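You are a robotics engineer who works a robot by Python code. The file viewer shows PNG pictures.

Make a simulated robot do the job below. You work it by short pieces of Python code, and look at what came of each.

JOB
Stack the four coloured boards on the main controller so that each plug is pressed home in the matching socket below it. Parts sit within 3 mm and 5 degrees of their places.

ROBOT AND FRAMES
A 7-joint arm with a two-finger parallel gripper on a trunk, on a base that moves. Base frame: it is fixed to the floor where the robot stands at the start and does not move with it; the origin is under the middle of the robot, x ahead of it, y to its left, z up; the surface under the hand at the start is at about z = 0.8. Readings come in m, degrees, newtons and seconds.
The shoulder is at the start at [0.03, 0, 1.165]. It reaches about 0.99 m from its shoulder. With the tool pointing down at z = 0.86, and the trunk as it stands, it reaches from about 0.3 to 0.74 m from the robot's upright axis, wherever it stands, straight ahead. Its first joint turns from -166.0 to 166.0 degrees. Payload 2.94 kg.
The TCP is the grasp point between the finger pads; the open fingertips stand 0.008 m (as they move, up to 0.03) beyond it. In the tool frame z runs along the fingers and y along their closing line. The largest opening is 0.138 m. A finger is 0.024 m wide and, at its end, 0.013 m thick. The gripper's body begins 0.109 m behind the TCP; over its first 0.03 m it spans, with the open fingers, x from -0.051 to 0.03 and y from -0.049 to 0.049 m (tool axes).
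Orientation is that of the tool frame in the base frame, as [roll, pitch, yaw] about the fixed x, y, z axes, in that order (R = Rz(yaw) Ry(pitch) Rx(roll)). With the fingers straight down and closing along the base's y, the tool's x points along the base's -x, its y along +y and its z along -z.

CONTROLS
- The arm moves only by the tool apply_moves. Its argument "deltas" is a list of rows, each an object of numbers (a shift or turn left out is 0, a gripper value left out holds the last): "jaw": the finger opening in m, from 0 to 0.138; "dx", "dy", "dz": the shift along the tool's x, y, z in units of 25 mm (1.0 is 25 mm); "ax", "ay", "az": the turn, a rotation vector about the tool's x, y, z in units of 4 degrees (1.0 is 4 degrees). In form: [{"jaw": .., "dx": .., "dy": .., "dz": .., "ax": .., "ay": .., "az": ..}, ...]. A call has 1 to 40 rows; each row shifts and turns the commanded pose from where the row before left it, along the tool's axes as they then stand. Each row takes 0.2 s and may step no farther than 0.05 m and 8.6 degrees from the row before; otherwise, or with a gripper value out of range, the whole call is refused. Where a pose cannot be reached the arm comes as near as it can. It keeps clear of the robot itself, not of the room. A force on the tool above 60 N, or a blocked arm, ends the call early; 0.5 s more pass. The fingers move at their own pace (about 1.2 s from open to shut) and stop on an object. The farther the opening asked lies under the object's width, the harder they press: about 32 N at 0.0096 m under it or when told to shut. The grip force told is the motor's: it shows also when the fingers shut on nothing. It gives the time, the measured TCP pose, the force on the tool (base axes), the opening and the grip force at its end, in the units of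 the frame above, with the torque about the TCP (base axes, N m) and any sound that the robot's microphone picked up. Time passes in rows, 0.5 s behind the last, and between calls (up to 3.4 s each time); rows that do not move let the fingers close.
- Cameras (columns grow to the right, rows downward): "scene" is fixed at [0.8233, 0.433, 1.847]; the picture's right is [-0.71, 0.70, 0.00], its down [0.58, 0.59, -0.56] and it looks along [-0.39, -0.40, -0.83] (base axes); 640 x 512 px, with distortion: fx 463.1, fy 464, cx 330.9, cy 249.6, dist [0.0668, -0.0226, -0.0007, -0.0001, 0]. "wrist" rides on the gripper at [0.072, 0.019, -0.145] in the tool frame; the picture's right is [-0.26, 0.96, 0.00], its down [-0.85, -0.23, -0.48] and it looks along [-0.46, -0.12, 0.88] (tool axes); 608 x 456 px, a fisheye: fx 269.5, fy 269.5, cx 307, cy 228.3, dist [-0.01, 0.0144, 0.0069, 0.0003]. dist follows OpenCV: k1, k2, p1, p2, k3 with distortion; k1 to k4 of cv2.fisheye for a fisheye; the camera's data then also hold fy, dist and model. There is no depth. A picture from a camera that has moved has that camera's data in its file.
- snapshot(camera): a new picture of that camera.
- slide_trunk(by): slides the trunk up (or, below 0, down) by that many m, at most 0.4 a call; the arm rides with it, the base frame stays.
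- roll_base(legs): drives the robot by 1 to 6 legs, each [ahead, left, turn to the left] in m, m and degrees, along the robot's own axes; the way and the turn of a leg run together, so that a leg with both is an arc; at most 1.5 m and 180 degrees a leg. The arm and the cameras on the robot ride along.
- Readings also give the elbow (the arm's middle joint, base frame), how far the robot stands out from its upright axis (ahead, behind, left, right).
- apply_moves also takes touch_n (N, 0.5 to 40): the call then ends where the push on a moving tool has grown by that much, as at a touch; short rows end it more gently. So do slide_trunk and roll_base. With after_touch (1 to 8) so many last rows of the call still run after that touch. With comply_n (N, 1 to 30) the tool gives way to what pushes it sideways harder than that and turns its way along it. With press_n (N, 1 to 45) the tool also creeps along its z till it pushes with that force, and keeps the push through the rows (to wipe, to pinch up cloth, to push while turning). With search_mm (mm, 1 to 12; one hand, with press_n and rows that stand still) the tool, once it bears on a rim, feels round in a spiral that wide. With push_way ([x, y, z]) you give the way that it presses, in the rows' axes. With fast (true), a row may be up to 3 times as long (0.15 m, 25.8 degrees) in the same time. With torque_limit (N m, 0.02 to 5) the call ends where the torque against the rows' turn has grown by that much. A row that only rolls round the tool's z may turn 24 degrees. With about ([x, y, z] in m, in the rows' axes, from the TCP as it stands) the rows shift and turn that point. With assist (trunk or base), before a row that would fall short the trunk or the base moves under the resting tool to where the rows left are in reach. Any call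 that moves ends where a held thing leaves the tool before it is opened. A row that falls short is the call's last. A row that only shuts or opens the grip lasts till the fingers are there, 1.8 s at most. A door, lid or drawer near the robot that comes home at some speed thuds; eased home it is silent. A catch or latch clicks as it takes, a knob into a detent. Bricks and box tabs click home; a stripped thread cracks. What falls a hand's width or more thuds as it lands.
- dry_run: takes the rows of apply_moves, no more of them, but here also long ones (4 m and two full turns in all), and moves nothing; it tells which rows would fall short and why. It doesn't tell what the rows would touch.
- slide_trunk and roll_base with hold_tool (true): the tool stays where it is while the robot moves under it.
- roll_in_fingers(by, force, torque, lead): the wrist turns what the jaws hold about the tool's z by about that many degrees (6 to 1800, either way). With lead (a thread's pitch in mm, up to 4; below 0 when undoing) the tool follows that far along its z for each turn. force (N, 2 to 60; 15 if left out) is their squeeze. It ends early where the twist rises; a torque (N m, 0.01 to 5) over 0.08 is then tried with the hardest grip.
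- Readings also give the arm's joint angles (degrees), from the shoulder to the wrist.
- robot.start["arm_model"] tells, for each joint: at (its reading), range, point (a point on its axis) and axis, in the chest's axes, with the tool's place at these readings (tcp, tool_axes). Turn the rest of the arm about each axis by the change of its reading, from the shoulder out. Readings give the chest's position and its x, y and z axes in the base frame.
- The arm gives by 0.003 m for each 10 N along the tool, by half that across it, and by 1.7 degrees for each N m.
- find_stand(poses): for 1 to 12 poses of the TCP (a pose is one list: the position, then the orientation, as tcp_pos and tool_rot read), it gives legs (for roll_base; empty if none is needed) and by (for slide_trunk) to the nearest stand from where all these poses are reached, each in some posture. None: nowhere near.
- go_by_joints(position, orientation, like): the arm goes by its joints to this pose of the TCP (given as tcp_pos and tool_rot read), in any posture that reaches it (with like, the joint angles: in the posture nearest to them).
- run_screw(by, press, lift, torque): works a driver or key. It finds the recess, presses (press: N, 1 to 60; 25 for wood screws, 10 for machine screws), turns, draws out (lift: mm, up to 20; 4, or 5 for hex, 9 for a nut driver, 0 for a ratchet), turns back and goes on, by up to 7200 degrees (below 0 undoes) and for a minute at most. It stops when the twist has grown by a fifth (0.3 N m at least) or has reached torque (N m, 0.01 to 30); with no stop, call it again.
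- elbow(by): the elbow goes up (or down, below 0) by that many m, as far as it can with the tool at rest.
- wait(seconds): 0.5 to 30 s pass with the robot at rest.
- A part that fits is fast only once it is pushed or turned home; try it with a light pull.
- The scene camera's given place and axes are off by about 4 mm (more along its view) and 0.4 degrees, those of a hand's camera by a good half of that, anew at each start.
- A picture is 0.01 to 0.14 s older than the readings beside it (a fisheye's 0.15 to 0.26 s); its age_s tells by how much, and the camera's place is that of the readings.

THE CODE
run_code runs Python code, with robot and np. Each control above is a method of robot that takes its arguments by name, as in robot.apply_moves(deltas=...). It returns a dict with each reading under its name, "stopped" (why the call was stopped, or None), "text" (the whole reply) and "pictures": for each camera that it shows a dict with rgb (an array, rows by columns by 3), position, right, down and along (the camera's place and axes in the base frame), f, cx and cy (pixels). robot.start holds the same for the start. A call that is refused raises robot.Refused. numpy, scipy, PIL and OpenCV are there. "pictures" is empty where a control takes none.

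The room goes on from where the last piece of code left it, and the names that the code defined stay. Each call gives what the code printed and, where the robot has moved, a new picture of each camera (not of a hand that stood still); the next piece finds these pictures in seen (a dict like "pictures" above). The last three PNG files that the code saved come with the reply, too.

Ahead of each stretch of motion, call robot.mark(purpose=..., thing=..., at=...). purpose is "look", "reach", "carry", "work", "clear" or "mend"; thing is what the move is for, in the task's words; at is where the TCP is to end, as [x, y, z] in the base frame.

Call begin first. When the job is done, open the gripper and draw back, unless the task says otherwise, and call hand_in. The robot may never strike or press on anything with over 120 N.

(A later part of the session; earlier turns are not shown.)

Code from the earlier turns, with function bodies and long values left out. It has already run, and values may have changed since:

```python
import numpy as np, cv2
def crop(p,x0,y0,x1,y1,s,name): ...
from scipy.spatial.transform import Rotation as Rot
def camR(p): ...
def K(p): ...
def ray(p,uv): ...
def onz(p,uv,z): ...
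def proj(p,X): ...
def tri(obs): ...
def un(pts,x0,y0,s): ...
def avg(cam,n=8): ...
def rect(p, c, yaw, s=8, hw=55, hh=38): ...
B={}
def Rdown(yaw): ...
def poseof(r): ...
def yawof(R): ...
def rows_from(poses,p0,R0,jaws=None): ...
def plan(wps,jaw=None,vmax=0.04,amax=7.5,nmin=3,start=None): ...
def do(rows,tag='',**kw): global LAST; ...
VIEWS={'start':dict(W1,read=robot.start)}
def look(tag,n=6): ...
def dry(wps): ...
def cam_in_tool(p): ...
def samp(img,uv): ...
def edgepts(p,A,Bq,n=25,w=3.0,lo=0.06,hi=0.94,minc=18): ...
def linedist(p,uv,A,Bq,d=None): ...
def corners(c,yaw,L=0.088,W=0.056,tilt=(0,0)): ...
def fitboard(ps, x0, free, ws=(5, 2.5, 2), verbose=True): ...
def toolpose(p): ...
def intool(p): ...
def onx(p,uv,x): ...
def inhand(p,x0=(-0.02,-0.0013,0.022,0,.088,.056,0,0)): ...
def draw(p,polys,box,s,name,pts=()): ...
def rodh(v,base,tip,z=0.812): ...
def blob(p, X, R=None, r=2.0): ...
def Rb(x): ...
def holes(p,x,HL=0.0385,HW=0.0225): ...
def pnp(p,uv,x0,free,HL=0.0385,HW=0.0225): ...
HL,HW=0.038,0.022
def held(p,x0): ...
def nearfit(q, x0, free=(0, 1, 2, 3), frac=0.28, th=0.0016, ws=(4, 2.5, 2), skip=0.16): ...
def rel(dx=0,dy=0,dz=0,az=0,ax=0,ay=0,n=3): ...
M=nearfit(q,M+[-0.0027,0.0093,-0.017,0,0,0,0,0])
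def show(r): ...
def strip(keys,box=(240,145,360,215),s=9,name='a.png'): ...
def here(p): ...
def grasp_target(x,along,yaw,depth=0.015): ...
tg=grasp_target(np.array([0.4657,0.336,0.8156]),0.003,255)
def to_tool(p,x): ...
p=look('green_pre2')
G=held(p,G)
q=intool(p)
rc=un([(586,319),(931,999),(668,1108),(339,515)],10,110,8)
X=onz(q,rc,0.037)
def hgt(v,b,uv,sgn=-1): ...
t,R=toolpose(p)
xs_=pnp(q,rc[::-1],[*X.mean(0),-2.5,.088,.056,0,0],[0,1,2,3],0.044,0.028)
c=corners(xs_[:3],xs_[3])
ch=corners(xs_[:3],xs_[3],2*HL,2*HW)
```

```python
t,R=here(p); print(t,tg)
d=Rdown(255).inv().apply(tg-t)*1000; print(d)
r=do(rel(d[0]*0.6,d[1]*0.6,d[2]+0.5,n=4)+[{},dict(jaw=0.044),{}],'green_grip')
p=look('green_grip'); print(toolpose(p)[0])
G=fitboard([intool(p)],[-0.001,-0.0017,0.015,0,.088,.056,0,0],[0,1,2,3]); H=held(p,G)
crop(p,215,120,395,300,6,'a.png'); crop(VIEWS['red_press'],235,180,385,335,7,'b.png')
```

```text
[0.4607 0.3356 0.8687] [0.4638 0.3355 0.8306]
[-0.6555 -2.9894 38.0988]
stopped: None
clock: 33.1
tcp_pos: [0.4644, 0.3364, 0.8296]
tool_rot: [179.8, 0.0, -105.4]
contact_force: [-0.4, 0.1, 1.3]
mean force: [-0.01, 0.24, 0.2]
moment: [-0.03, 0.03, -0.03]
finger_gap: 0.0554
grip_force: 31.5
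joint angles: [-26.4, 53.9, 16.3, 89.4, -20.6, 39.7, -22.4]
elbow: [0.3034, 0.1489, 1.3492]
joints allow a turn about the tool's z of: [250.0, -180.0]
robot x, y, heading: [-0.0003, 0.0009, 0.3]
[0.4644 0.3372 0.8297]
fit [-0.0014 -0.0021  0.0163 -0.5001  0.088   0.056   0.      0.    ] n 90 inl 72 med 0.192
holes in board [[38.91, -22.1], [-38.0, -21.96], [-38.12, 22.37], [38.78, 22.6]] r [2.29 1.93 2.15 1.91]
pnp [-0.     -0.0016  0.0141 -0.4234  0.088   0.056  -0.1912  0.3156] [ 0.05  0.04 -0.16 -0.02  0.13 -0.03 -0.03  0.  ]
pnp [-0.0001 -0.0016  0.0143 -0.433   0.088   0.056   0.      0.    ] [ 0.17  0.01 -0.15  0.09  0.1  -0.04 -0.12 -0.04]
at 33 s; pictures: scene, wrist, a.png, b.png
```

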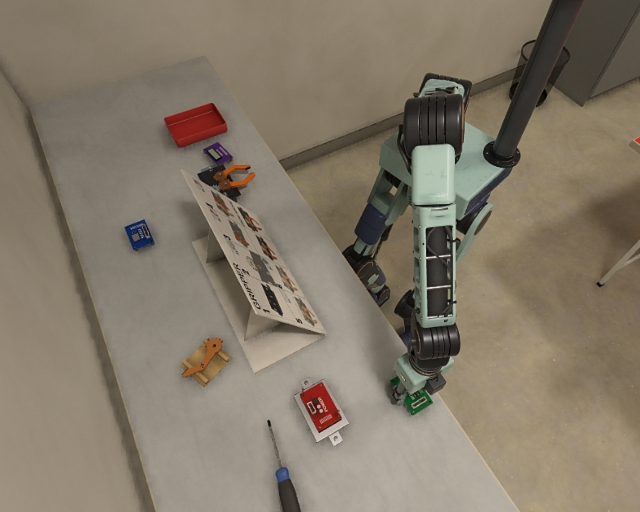

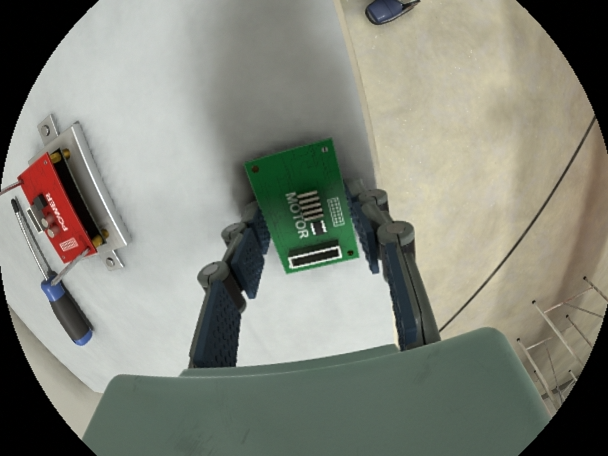

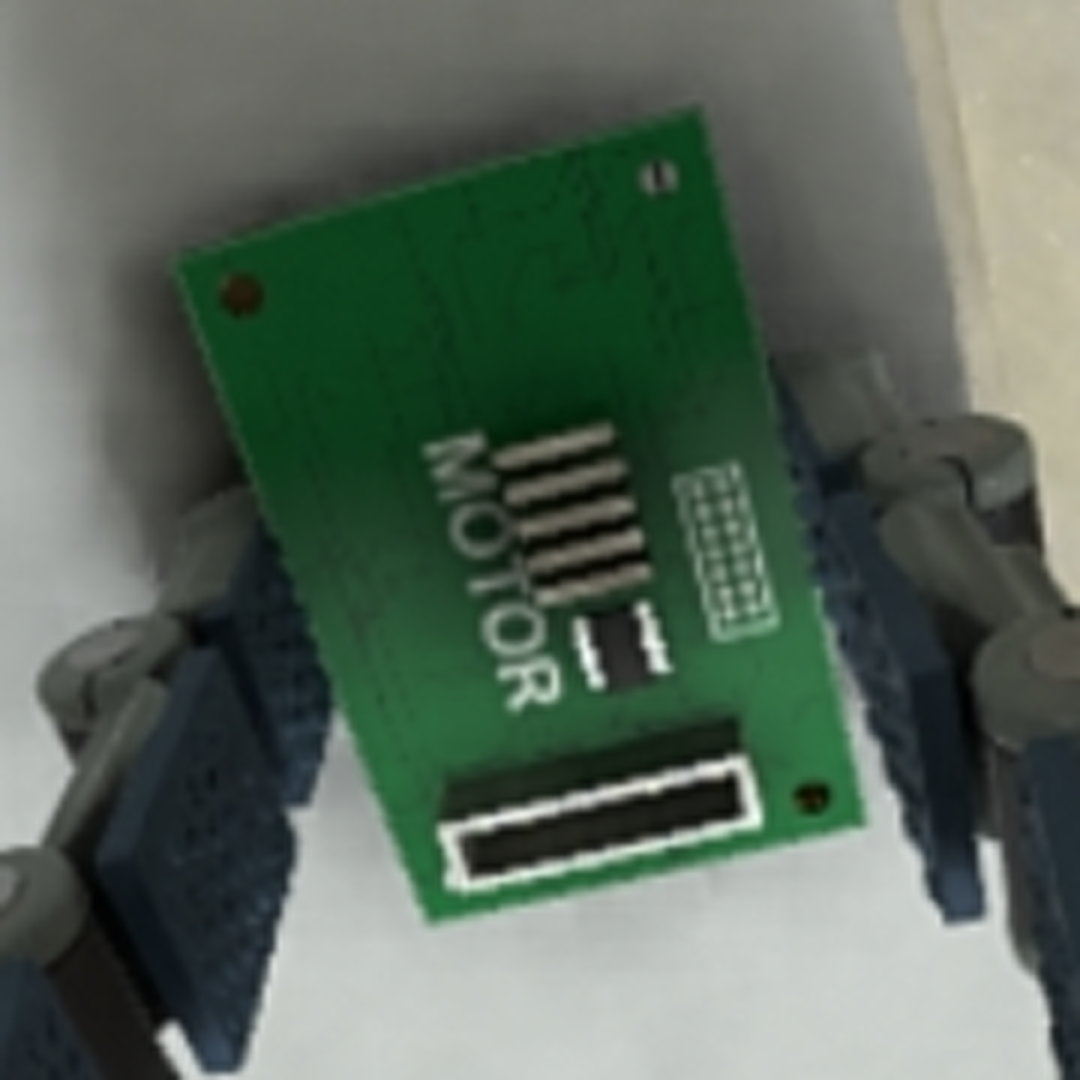

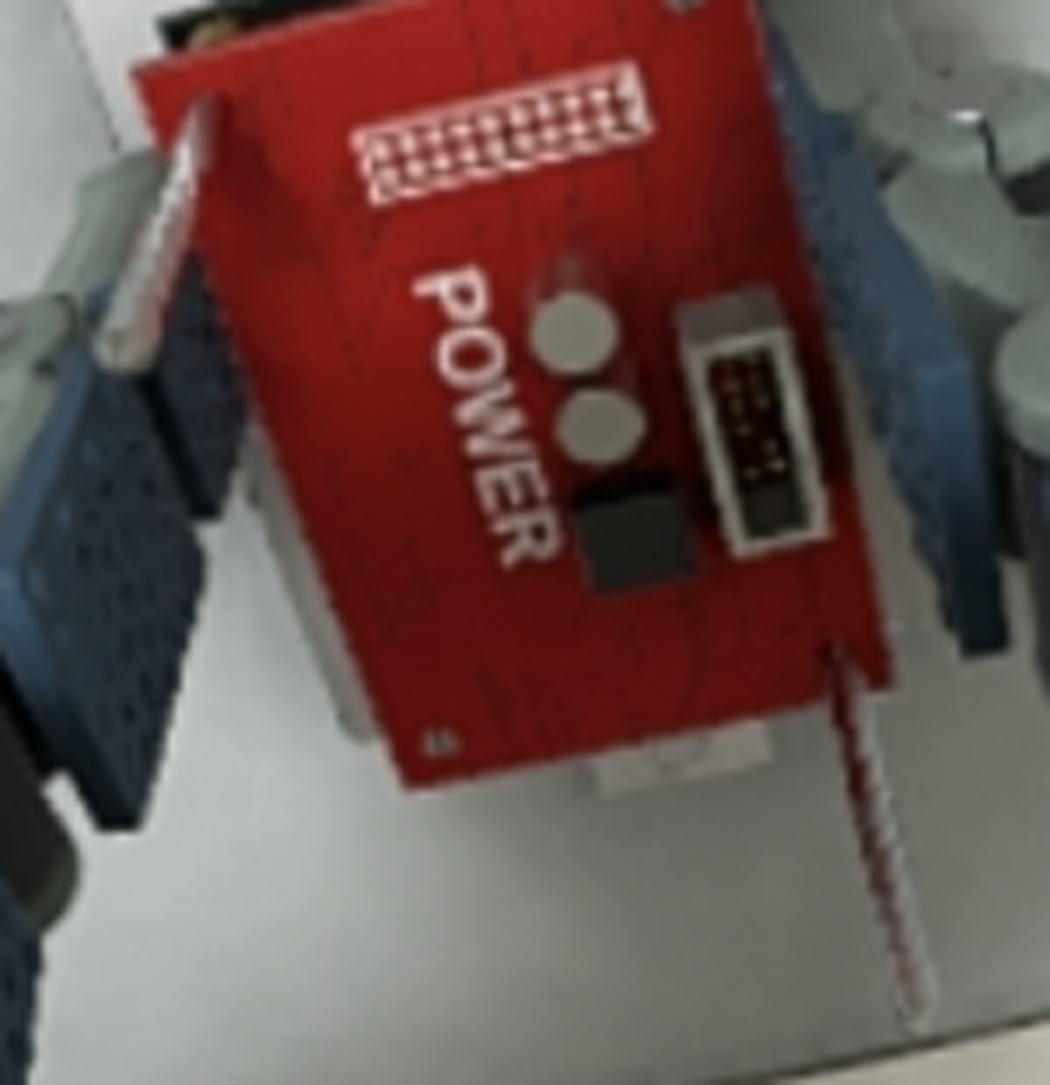

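```python
Hred=np.array([-0.019,-0.0017,0.014,0.21,.088,.056,0,0])
ch=corners(Hred[:3],Hred[3],2*HL,2*HW); qq=intool(VIEWS['red_press'])
print('rods over red',hgt(qq,ch[0],un([(120,352)],235,180,7)[0]),hgt(qq,ch[2],un([(918,1033)],235,180,7)[0]))
# the stack's middle as the hand found it
C0=np.array([0.6388,0.2401,0])+Rdown(74.65).apply([Hred[0],Hred[1],0]); YAW0=74.65-0.15; print(C0)
def place_pose(H,z):
    yaw=YAW0+H[3]; c=C0-Rdown(yaw).apply([H[0],H[1],0]); return (c[0],c[1],z,yaw)
pp=place_pose(H,0.928); t,R=here(p)
robot.mark(purpose='carry',thing='green board',at=[pp[0],pp[1],0.864])
rows,Q=plan([(t[0]+0.004,t[1]-0.002,0.87,248),(0.555,0.285,0.935,160),pp],start=(t,R),amax=8.2)
print(pp,len(rows),robot.dry_run(deltas=rows)['text'])
r=do(rows+[{},{},{}],'green_over')
p=look('green_over'); q=intool(p); print(toolpose(p)[0]); H=held(p,H)
crop(p,215,80,395,300,6,'a.png')
```

```text
rods over red (np.float64(45.5), np.float64(0.15)) (np.float64(53.8), np.float64(0.2))
[ 0.6321  0.2222 -0.    ]
(np.float64(0.6337050271396535), np.float64(0.22190238448611116), 0.928, np.float64(74.0670380119021)) 25 every row is in reach
stopped: None
clock: 38.8
tcp_pos: [0.6326, 0.2197, 0.927]
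tool_rot: [179.8, -0.1, 74.1]
contact_force: [-1.2, -0.3, 0.7]
mean force: [0.08, -0.2, 0.15]
moment: [0.03, 0.03, -0.02]
finger_gap: 0.0554
grip_force: 31.4
joint angles: [-31.2, 57.9, -21.9, 62.7, 20.7, 62.8, 115.2]
elbow: [0.3143, 0.1535, 1.3296]
joints allow a turn about the tool's z of: [70.0, -320.0]
robot x, y, heading: [-0.0003, 0.0009, 0.3]
[0.6335 0.2202 0.928 ]
holes in board [[38.12, -22.05], [-37.86, -21.33], [-37.77, 22.01], [37.94, 22.09]] r [2.26 2.21 2.22 1.85]
pnp [-0.0001 -0.0014  0.0143 -0.5896  0.088   0.056  -0.4389  0.4338] [ 0.18  0.2  -0.44 -0.09  0.35 -0.03 -0.09 -0.09]
pnp [-0.0002 -0.0015  0.0147 -0.5868  0.088   0.056   0.      0.    ] [ 0.34  0.17 -0.45  0.1   0.27 -0.09 -0.18 -0.16]
at 39 s; pictures: scene, wrist, a.png
```

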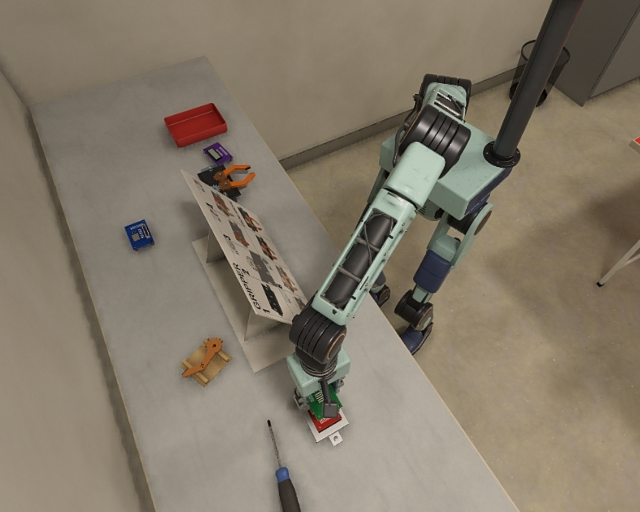

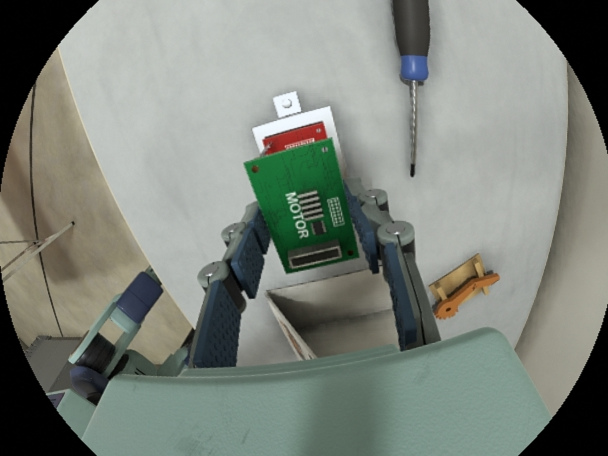

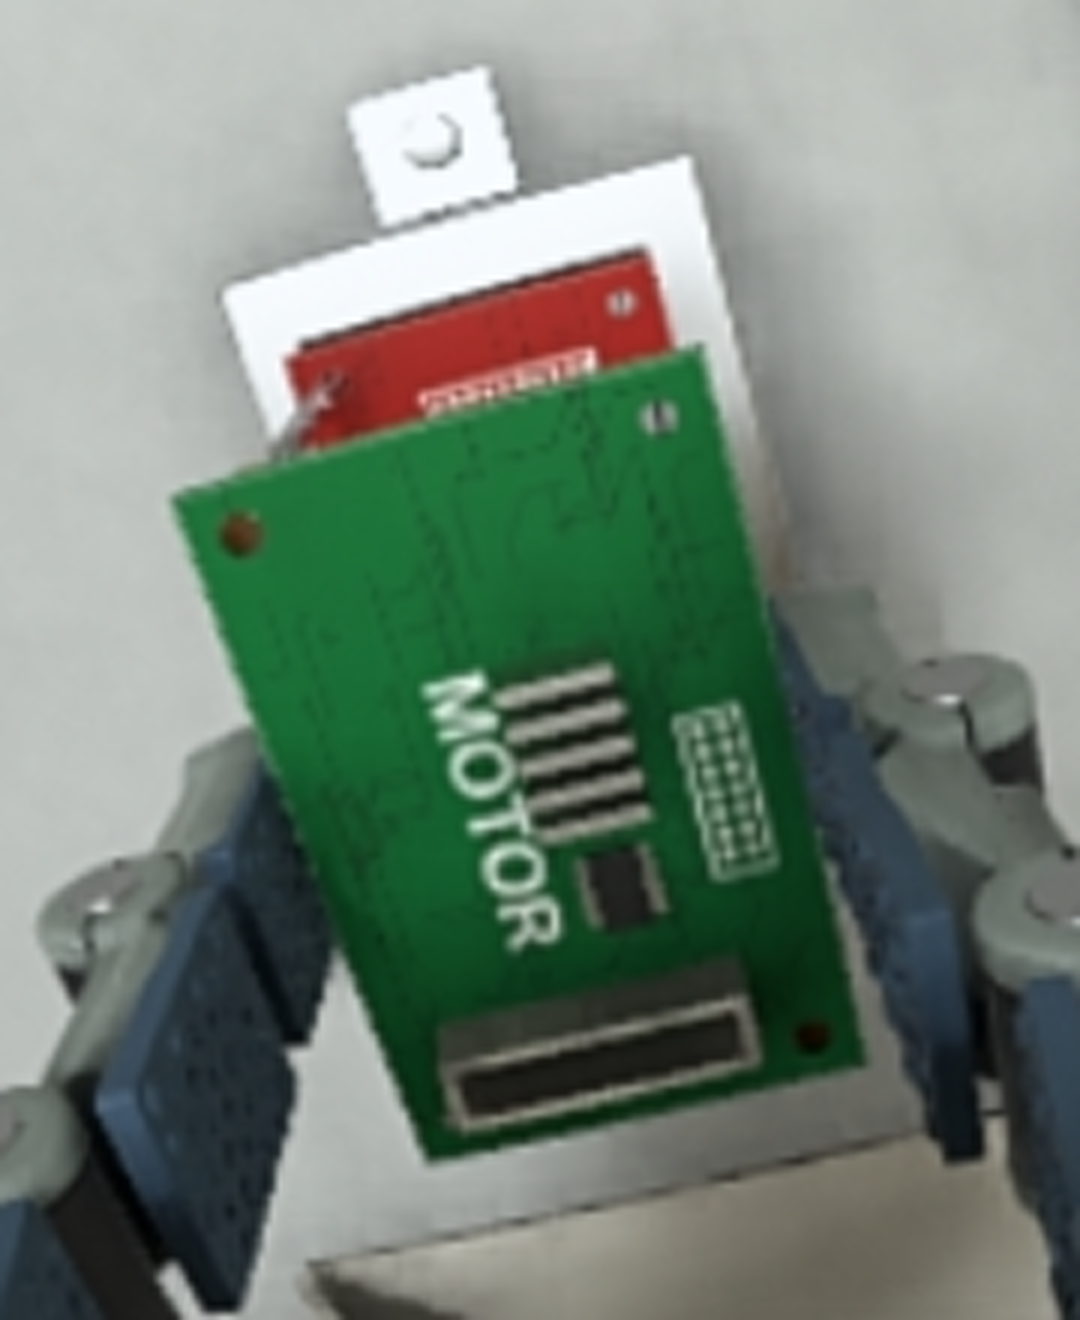

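```python
def platefit(q,M,frac=0.25):
    x=np.array(M); x[2]+=0.009; x[4]=0.108; x[5]=0.076
    return nearfit(q,x,frac=frac,th=0.0,ws=(4,3,2,2))
Mred2=M.copy()
for k,m_ in (('red_over',[-0.0163,-0.011,0.1128,0.126,.088,.056,0,0]),('red_over2',Mred2),('red_pull',Hred+[0,0,0.0146,0,0,0,0,0])):
    P_=platefit(intool(VIEWS[k]),m_); print(k,(P_-m_)[:3]*1000,(P_-m_)[3])
H=np.array([-0.0001,-0.0016,0.0143,-0.45,.088,.056,0,0])
m_=H+[0,0,0.094,0,0,0,0,0]
P_=platefit(q,m_); print('plate-held',(P_-H)[:3]*1000,(P_-H)[3])
L_=nearfit(q,H+[0,0,0.079,0,0,0,0,0],frac=0.12,th=0.0162); print('red-held',(L_-H)[:3]*1000,(L_-H)[3])
print('screw',(blob(q,corners(H[:3]+[0,0,0.0785],H[3],2*HL,2*HW)[3])[2]-corners(H[:3],H[3],2*HL,2*HW)[3])*1000)
c=corners(H[:3],H[3],2*HL,2*HW)[0]
draw(q,[corners(H[:3]+[0,0,0.0785],H[3]),corners(P_[:3],P_[3],.108,.076),[c,c+[0,0,0.0785]]],(240,100,345,180),11,'a.png')
```

```text
near [-0.0138 -0.0103  0.1164 -0.0396  0.108   0.076   0.      0.    ] [40, 40, 40] inl 120 med 0.099
red_over [2.5379 0.7096 3.5539] -0.16562025548310805
near [-0.0164 -0.0013  0.0986  0.0641  0.108   0.076   0.      0.    ] [40, 40, 40] inl 120 med 0.102
red_over2 [2.7153 0.3729 3.7596] -0.056765590343877195
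near [-0.0166 -0.0005  0.0317  0.209   0.108   0.076   0.      0.    ] [40, 40, 30] inl 105 med 0.102
red_pull [2.4435 1.1627 3.0738] -0.0010230383470796467
near [ 0.003  -0.002   0.1108 -0.2343  0.108   0.076   0.      0.    ] [31, 37, 40] inl 107 med 0.091
plate-held [ 3.1224 -0.393  96.5337] 0.2156900500896994
near [ 0.0013 -0.0023  0.0923 -0.0461  0.088   0.056   0.      0.    ] [40, 34, 40] inl 111 med 0.085
red-held [ 1.3554 -0.7398 77.9949] 0.40386263597087135
screw [ 1.352  -0.2781 78.5   ]
at 39 s; pictures: a.png
```

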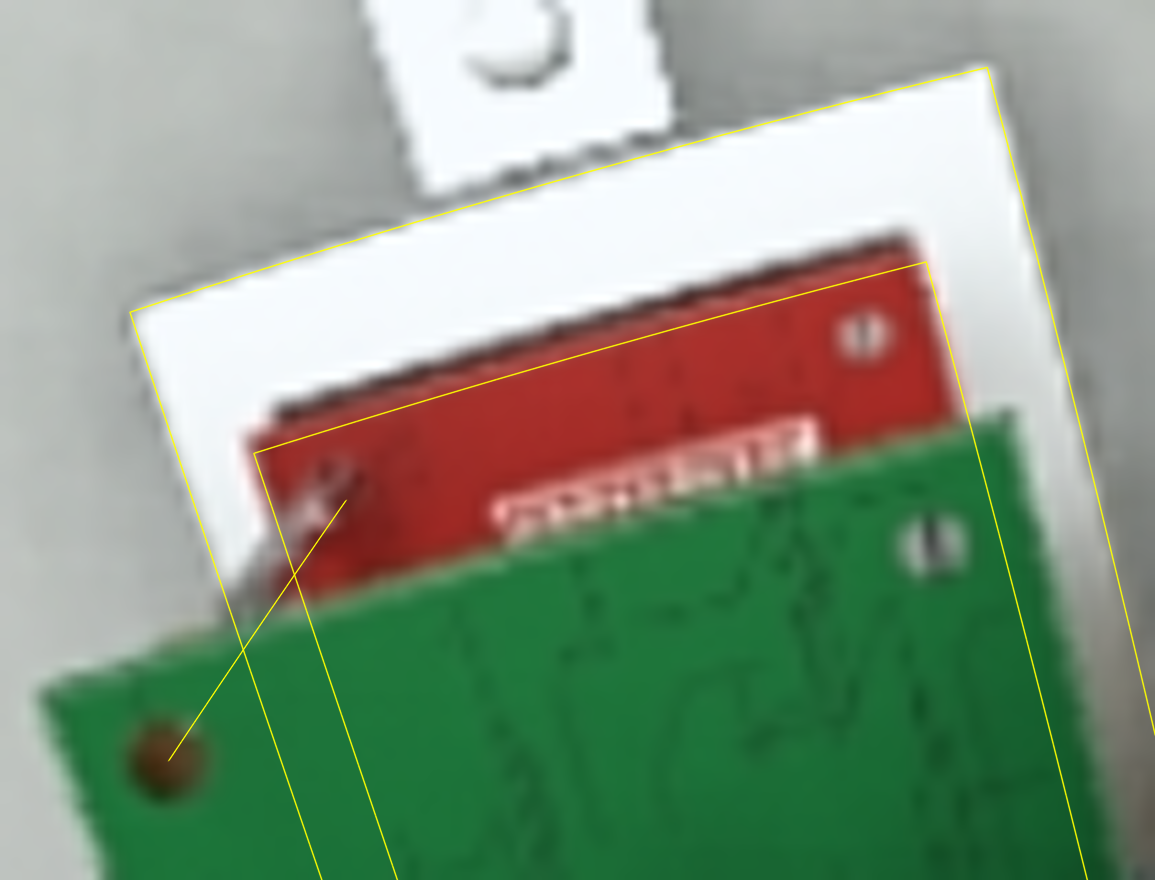

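```python
r=do(rel(1.2,-0.6,3,az=0.3,n=2)+[dict(dz=0.12)]*6+[dict(dz=0.2)]*7+[dict(dz=0.1)]*3+[{}],'green_down',touch_n=5)
p=look('green_down'); print(toolpose(p)[0])
crop(p,215,90,395,320,6,'a.png')
```

```text
stopped: None
clock: 42.8
tcp_pos: [0.6346, 0.2209, 0.8647]
tool_rot: [179.9, -0.1, 74.0]
contact_force: [-0.4, 0.3, 2.2]
moment: [-0.01, 0.01, 0.05]
finger_gap: 0.0554
grip_force: 31.2
joint angles: [-30.6, 63.5, -20.6, 62.2, 21.9, 57.5, 114.9]
elbow: [0.3258, 0.1605, 1.2971]
joints allow a turn about the tool's z of: [70.0, -320.0]
robot x, y, heading: [-0.0003, 0.0009, 0.3]
[0.6341 0.2219 0.8649]
at 43 s; pictures: scene, wrist, a.png
```

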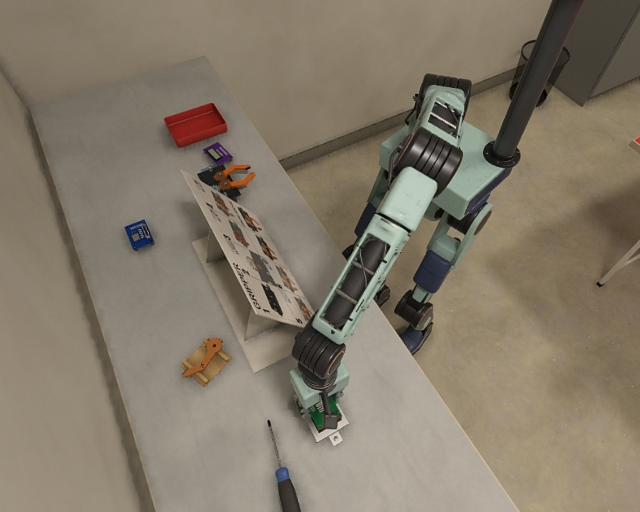

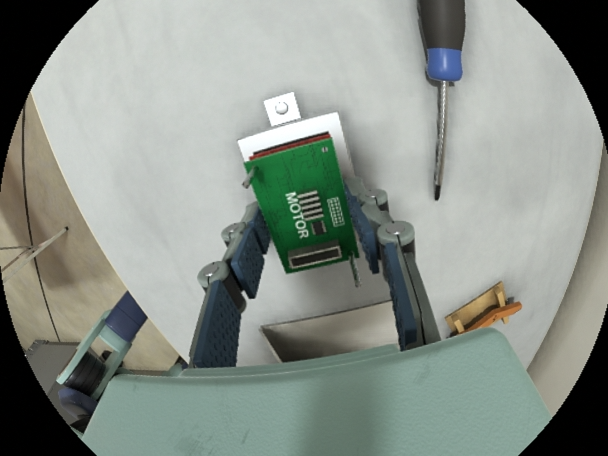

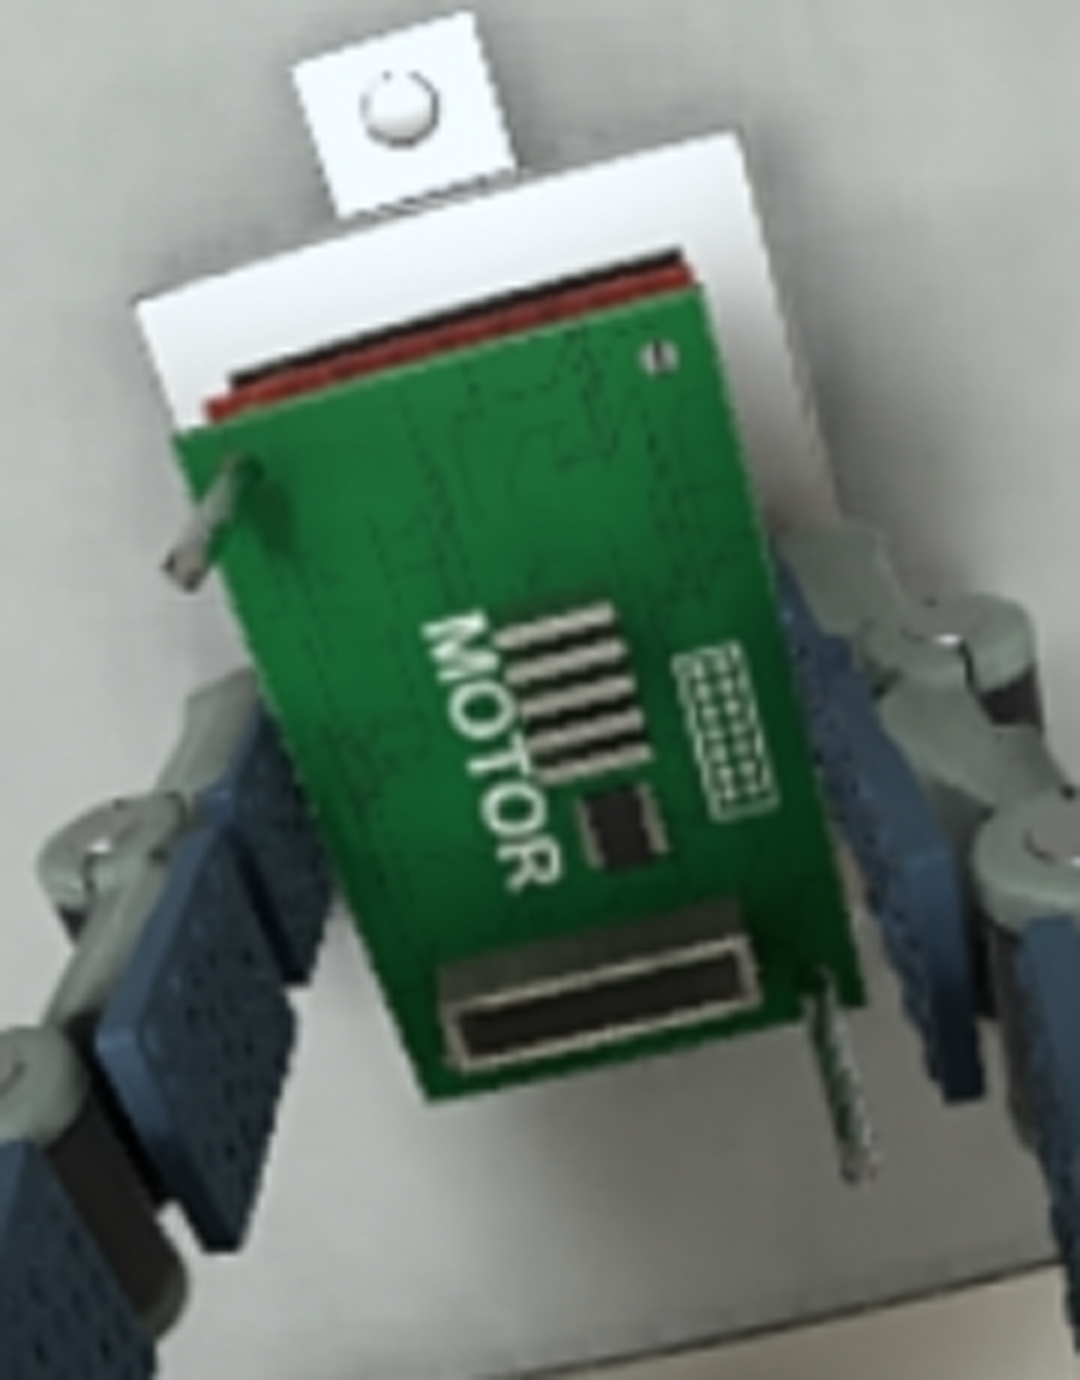

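```python
robot.mark(purpose='work',thing='green board',at=[0.6343,0.2214,0.863])
r=do([{}]*8,'green_press',press_n=25)
p=look('green_press'); print(toolpose(p)[0])
ks=['green_down','green_press']
if 'snap' in r['text'] or 'click' in r['text']:
    r=do([{}]*7,'green_pull',press_n=4,push_way=[0,0,-1]); p=look('green_pull'); print(toolpose(p)[0]); ks.append('green_pull')
strip(ks,(230,125,350,175))
```

```text
stopped: None
clock: 44.7
tcp_pos: [0.6336, 0.2218, 0.8638]
tool_rot: [179.6, -0.4, 74.2]
contact_force: [-4.9, -2.7, 24.4]
mean force: [-3.85, -1.36, 19.68]
moment: [-0.01, 0.13, 0.06]
finger_gap: 0.0554
grip_force: 31.4
joint angles: [-30.4, 63.9, -20.4, 62.1, 22.0, 57.1, 114.6]
elbow: [0.3288, 0.1624, 1.295]
joints allow a turn about the tool's z of: [70.0, -320.0]
robot x, y, heading: [-0.0003, 0.0009, 0.3]
heard: snap
[0.634  0.2207 0.8642]
stopped: None
clock: 46.4
tcp_pos: [0.6342, 0.2222, 0.8693]
tool_rot: [179.7, -0.2, 74.1]
contact_force: [-0.5, 0.1, 0.6]
mean force: [-0.85, -0.43, 3.07]
moment: [-0.03, -0.01, -0.01]
finger_gap: 0.0554
grip_force: 31.7
joint angles: [-30.6, 62.9, -20.6, 62.5, 21.7, 57.8, 114.9]
elbow: [0.3235, 0.1604, 1.2988]
joints allow a turn about the tool's z of: [70.0, -320.0]
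robot x, y, heading: [-0.0003, 0.0009, 0.3]
heard: pop
[0.6341 0.221  0.8714]
at 46 s; pictures: scene, wrist, a.png
```

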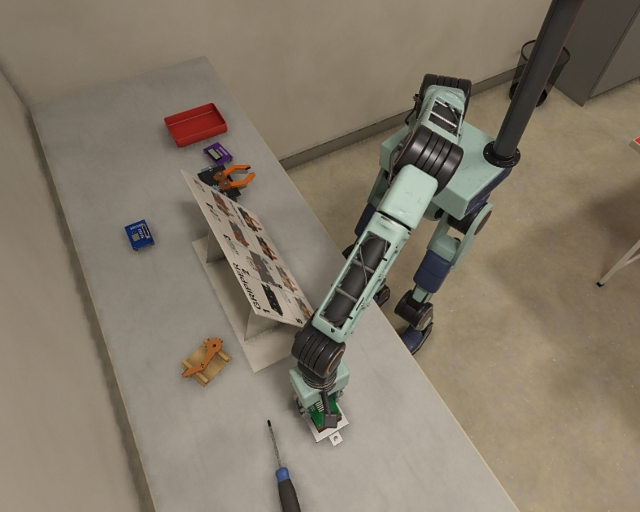

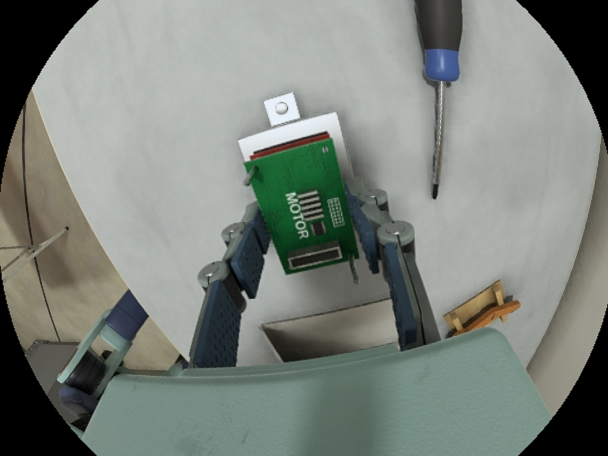

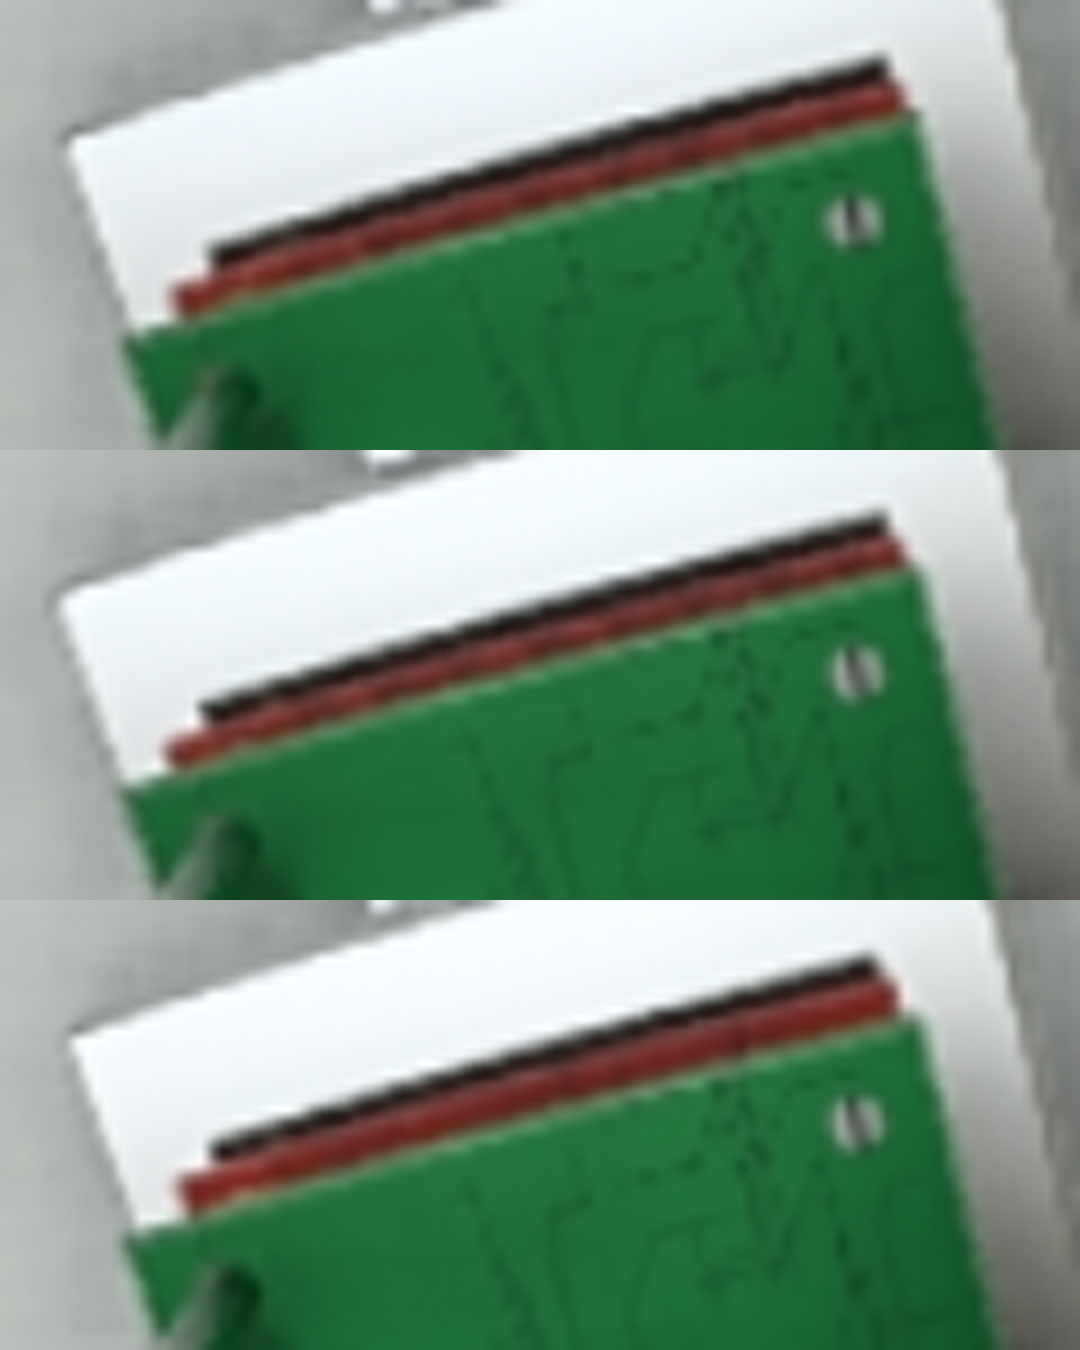

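```python
robot.mark(purpose='mend',thing='green board',at=[0.6343,0.2214,0.863])
r=do(rel(-0.1,-0.2,-8,n=3)+[{}]+rel(0,0,13,n=4),'green_relift')
r=do([{}]*9,'green_press2',press_n=30)
p=look('green_press2'); print(toolpose(p)[0])
strip(['green_press','green_press2'],(230,125,380,195),7)
```

```text
stopped: None
clock: 48.3
tcp_pos: [0.6332, 0.2219, 0.8649]
tool_rot: [179.8, -0.3, 74.1]
contact_force: [-1.1, 0.9, -0.4]
moment: [0.02, 0.0, -0.01]
finger_gap: 0.0554
grip_force: 32.1
joint angles: [-30.5, 63.4, -20.5, 62.5, 21.8, 57.4, 114.7]
elbow: [0.3287, 0.1594, 1.2978]
joints allow a turn about the tool's z of: [70.0, -320.0]
robot x, y, heading: [-0.0003, 0.0009, 0.3]
stopped: None
clock: 50.3
tcp_pos: [0.6341, 0.223, 0.8632]
tool_rot: [179.8, -0.4, 74.2]
contact_force: [-6.4, -2.1, 28.7]
mean force: [-4.72, -1.42, 22.51]
moment: [0.02, 0.31, 0.04]
finger_gap: 0.0552
grip_force: 31.8
joint angles: [-30.2, 64.2, -20.3, 61.5, 22.0, 57.5, 114.7]
elbow: [0.3244, 0.1606, 1.292]
joints allow a turn about the tool's z of: [70.0, -320.0]
robot x, y, heading: [-0.0003, 0.0009, 0.3]
heard: snap
[0.6324 0.2219 0.8641]
at 50 s; pictures: scene, wrist, a.png
```

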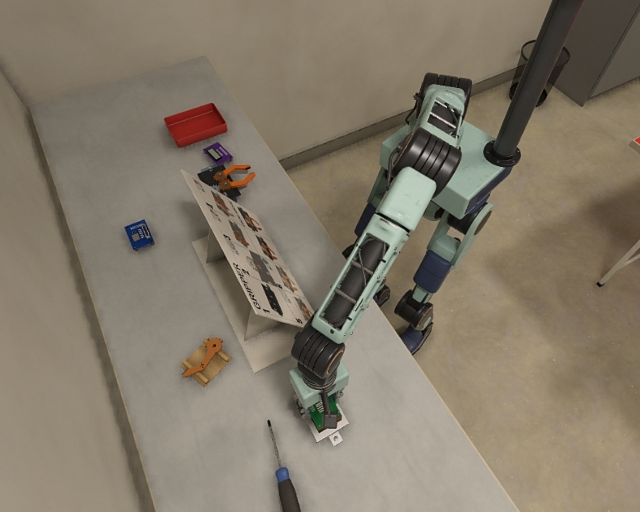

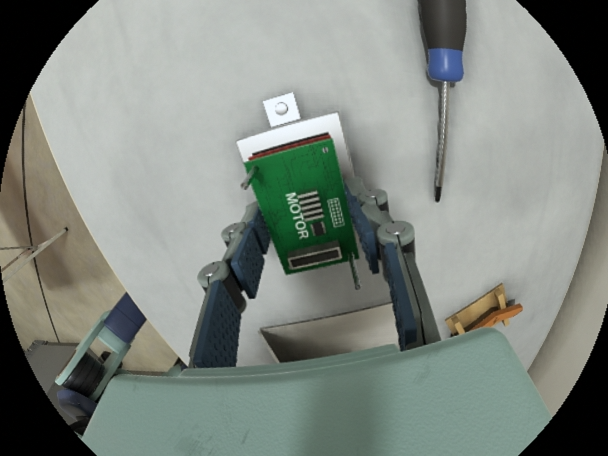

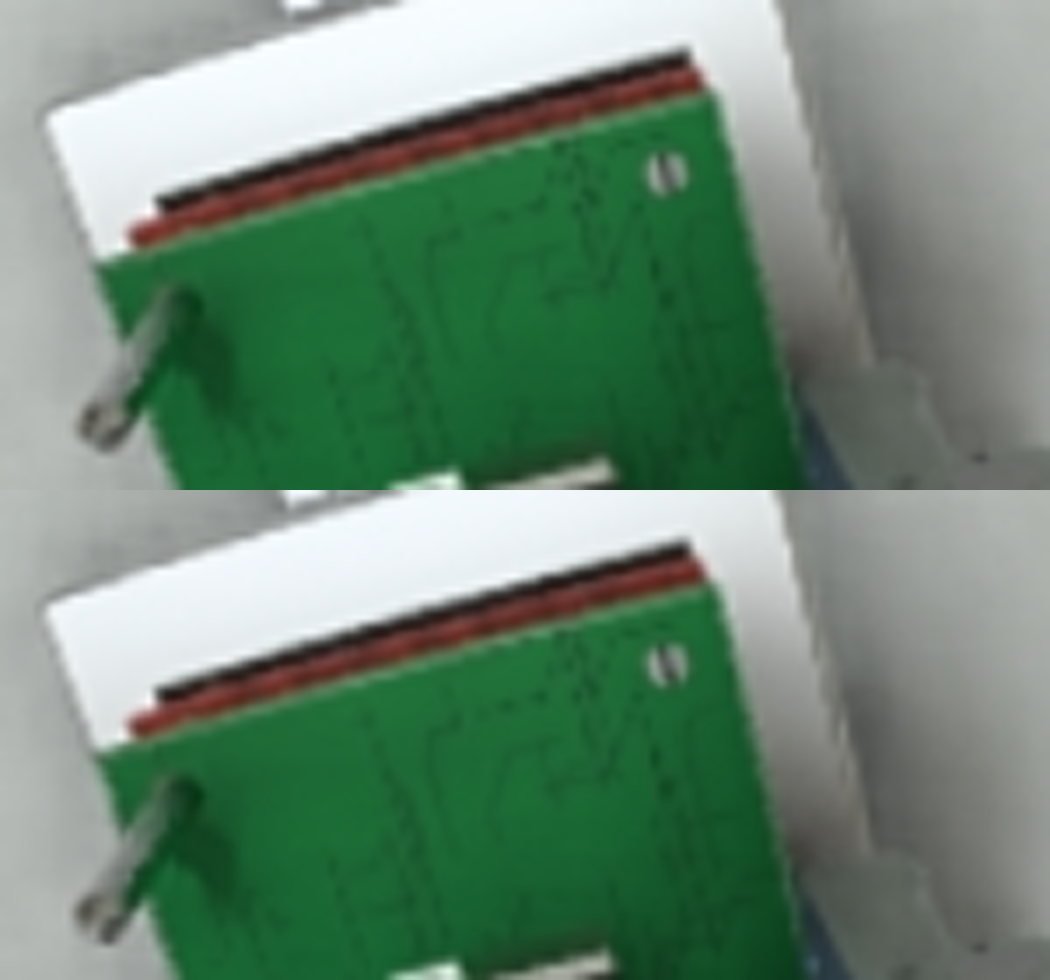

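```python
robot.mark(purpose='work',thing='green board',at=[0.6343,0.2214,0.8635])
r=do([{}]*9,'green_pull2',press_n=4,push_way=[0,0,-1]); p=look('green_pull2'); print(toolpose(p)[0])
```

```text
stopped: None
clock: 52.4
tcp_pos: [0.6351, 0.2224, 0.8734]
tool_rot: [179.9, -0.1, 74.1]
contact_force: [0.2, 0.5, -0.6]
mean force: [-1.1, -0.46, 3.66]
moment: [0.0, 0.0, 0.04]
finger_gap: 0.0552
grip_force: 31.8
joint angles: [-30.6, 62.6, -20.6, 62.5, 21.6, 58.0, 114.9]
elbow: [0.3232, 0.161, 1.301]
joints allow a turn about the tool's z of: [70.0, -320.0]
robot x, y, heading: [-0.0003, 0.0009, 0.3]
heard: pop
[0.6346 0.2211 0.8728]
at 52 s; pictures: scene, wrist
```

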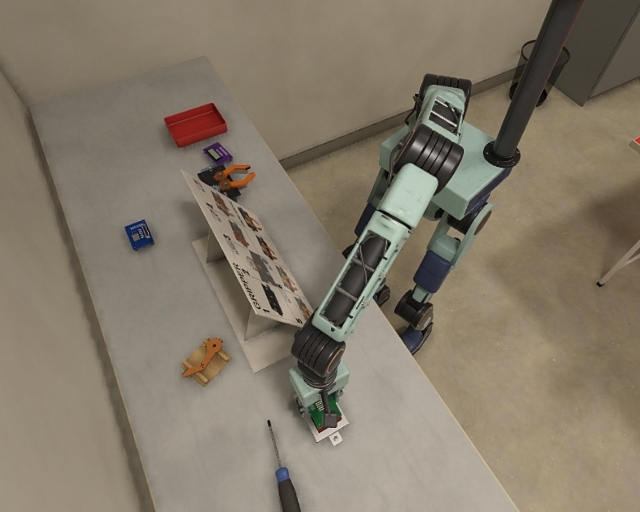

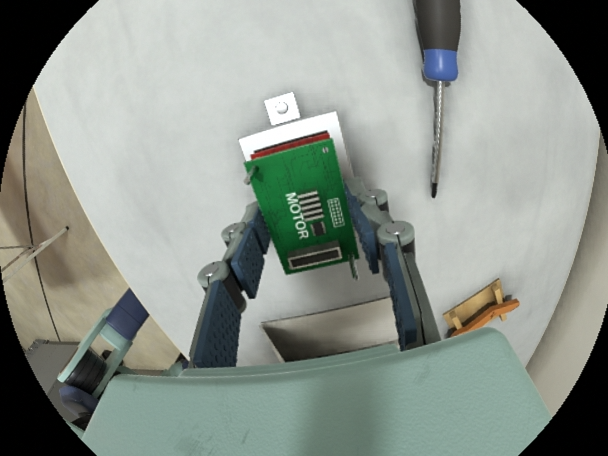

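```python
robot.mark(purpose='mend',thing='green board',at=[0.6343,0.2214,0.863])
r=do(rel(-0.2,-0.2,-6,n=3)+[{}]+rel(0,0,14,n=4),'green_relift2')
r=do([{}]*9,'green_press3',press_n=28)
r=do(rel(0,0,-6,n=3)+[{},{},{}],'green_unload')
```

```text
stopped: None
clock: 54.2
tcp_pos: [0.6345, 0.2218, 0.864]
tool_rot: [179.8, -0.2, 74.3]
contact_force: [-2.4, 0.6, 0.1]
moment: [0.01, 0.01, 0.04]
finger_gap: 0.0552
grip_force: 31.7
joint angles: [-30.4, 63.5, -20.4, 62.3, 21.8, 57.4, 114.6]
elbow: [0.327, 0.1584, 1.2986]
joints allow a turn about the tool's z of: [70.0, -320.0]
robot x, y, heading: [-0.0003, 0.0009, 0.3]
stopped: None
clock: 56.2
tcp_pos: [0.633, 0.2229, 0.8629]
tool_rot: [179.8, -0.5, 74.2]
contact_force: [-8.0, -0.8, 28.0]
mean force: [-6.34, -0.69, 21.76]
moment: [0.0, 0.31, 0.03]
finger_gap: 0.0552
grip_force: 31.2
joint angles: [-30.2, 64.2, -20.2, 61.4, 21.9, 57.6, 114.7]
elbow: [0.3261, 0.1591, 1.2928]
joints allow a turn about the tool's z of: [70.0, -320.0]
robot x, y, heading: [-0.0003, 0.0009, 0.3]
heard: snap
stopped: None
clock: 57.5
tcp_pos: [0.633, 0.2229, 0.8629]
tool_rot: [179.8, -0.5, 74.2]
contact_force: [-4.9, -0.2, 14.1]
mean force: [-5.26, -0.18, 14.83]
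moment: [0.04, 0.21, 0.04]
finger_gap: 0.0552
grip_force: 32.1
joint angles: [-30.2, 63.9, -20.2, 61.9, 21.9, 57.4, 114.7]
elbow: [0.3277, 0.159, 1.2945]
joints allow a turn about the tool's z of: [70.0, -320.0]
robot x, y, heading: [-0.0003, 0.0009, 0.3]
at 58 s; pictures: scene, wrist
```

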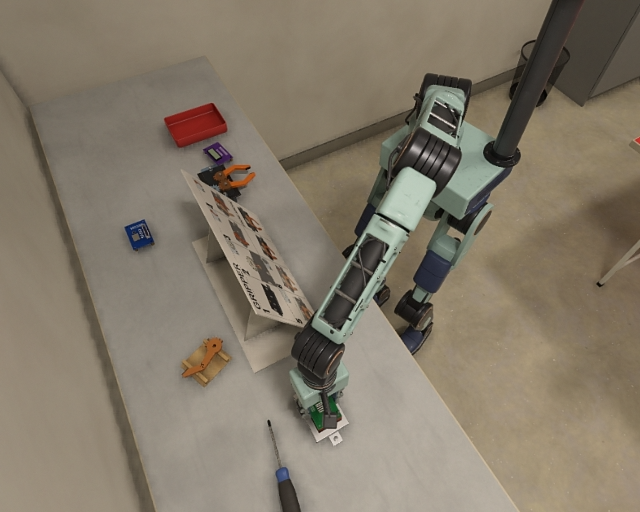

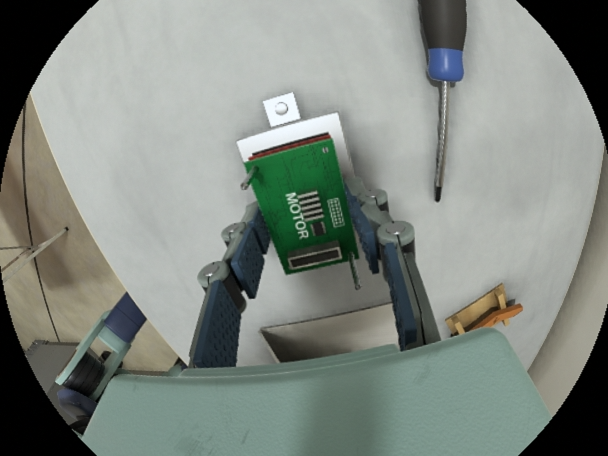

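```python
robot.mark(purpose='work',thing='green board',at=[0.6343,0.2214,0.8635])
r=do(rel(0,0,-7.2,n=4)+[{},{},{},{}],'green_pull3')
```

```text
stopped: None
clock: 59.2
tcp_pos: [0.633, 0.2229, 0.8629]
tool_rot: [179.9, -0.3, 74.2]
contact_force: [-3.1, 0.6, 3.2]
mean force: [-2.87, 1.06, 3.02]
moment: [0.07, 0.04, 0.03]
finger_gap: 0.0552
grip_force: 31.6
joint angles: [-30.3, 63.6, -20.2, 62.3, 21.9, 57.2, 114.6]
elbow: [0.3258, 0.1603, 1.2948]
joints allow a turn about the tool's z of: [70.0, -320.0]
robot x, y, heading: [-0.0003, 0.0009, 0.3]
at 59 s; pictures: scene, wrist
```

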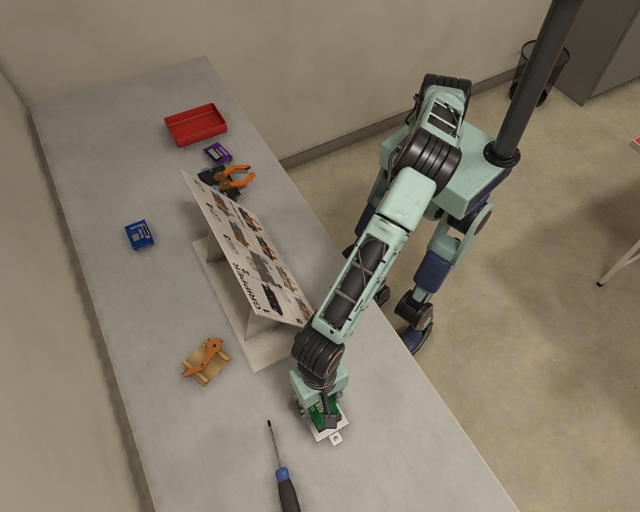

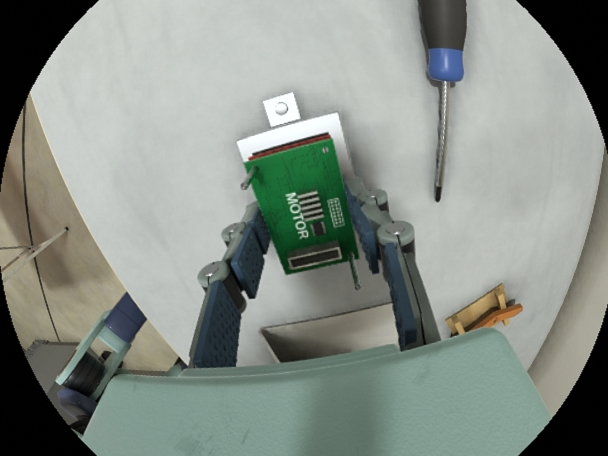

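```python
r=do(rel(0,-0.3,-3.6,n=3)+[{},{},{},{}],'green_pull4')
```

```text
stopped: None
clock: 60.7
tcp_pos: [0.633, 0.2229, 0.8629]
tool_rot: [179.8, -0.3, 74.2]
contact_force: [1.9, 1.0, -4.3]
mean force: [1.86, 1.37, -5.05]
moment: [0.11, -0.01, 0.03]
finger_gap: 0.0552
grip_force: 31.7
joint angles: [-30.4, 63.3, -20.3, 62.8, 21.9, 56.9, 114.5]
elbow: [0.3242, 0.1575, 1.2983]
joints allow a turn about the tool's z of: [70.0, -320.0]
robot x, y, heading: [-0.0003, 0.0009, 0.3]
at 61 s; pictures: scene, wrist
```

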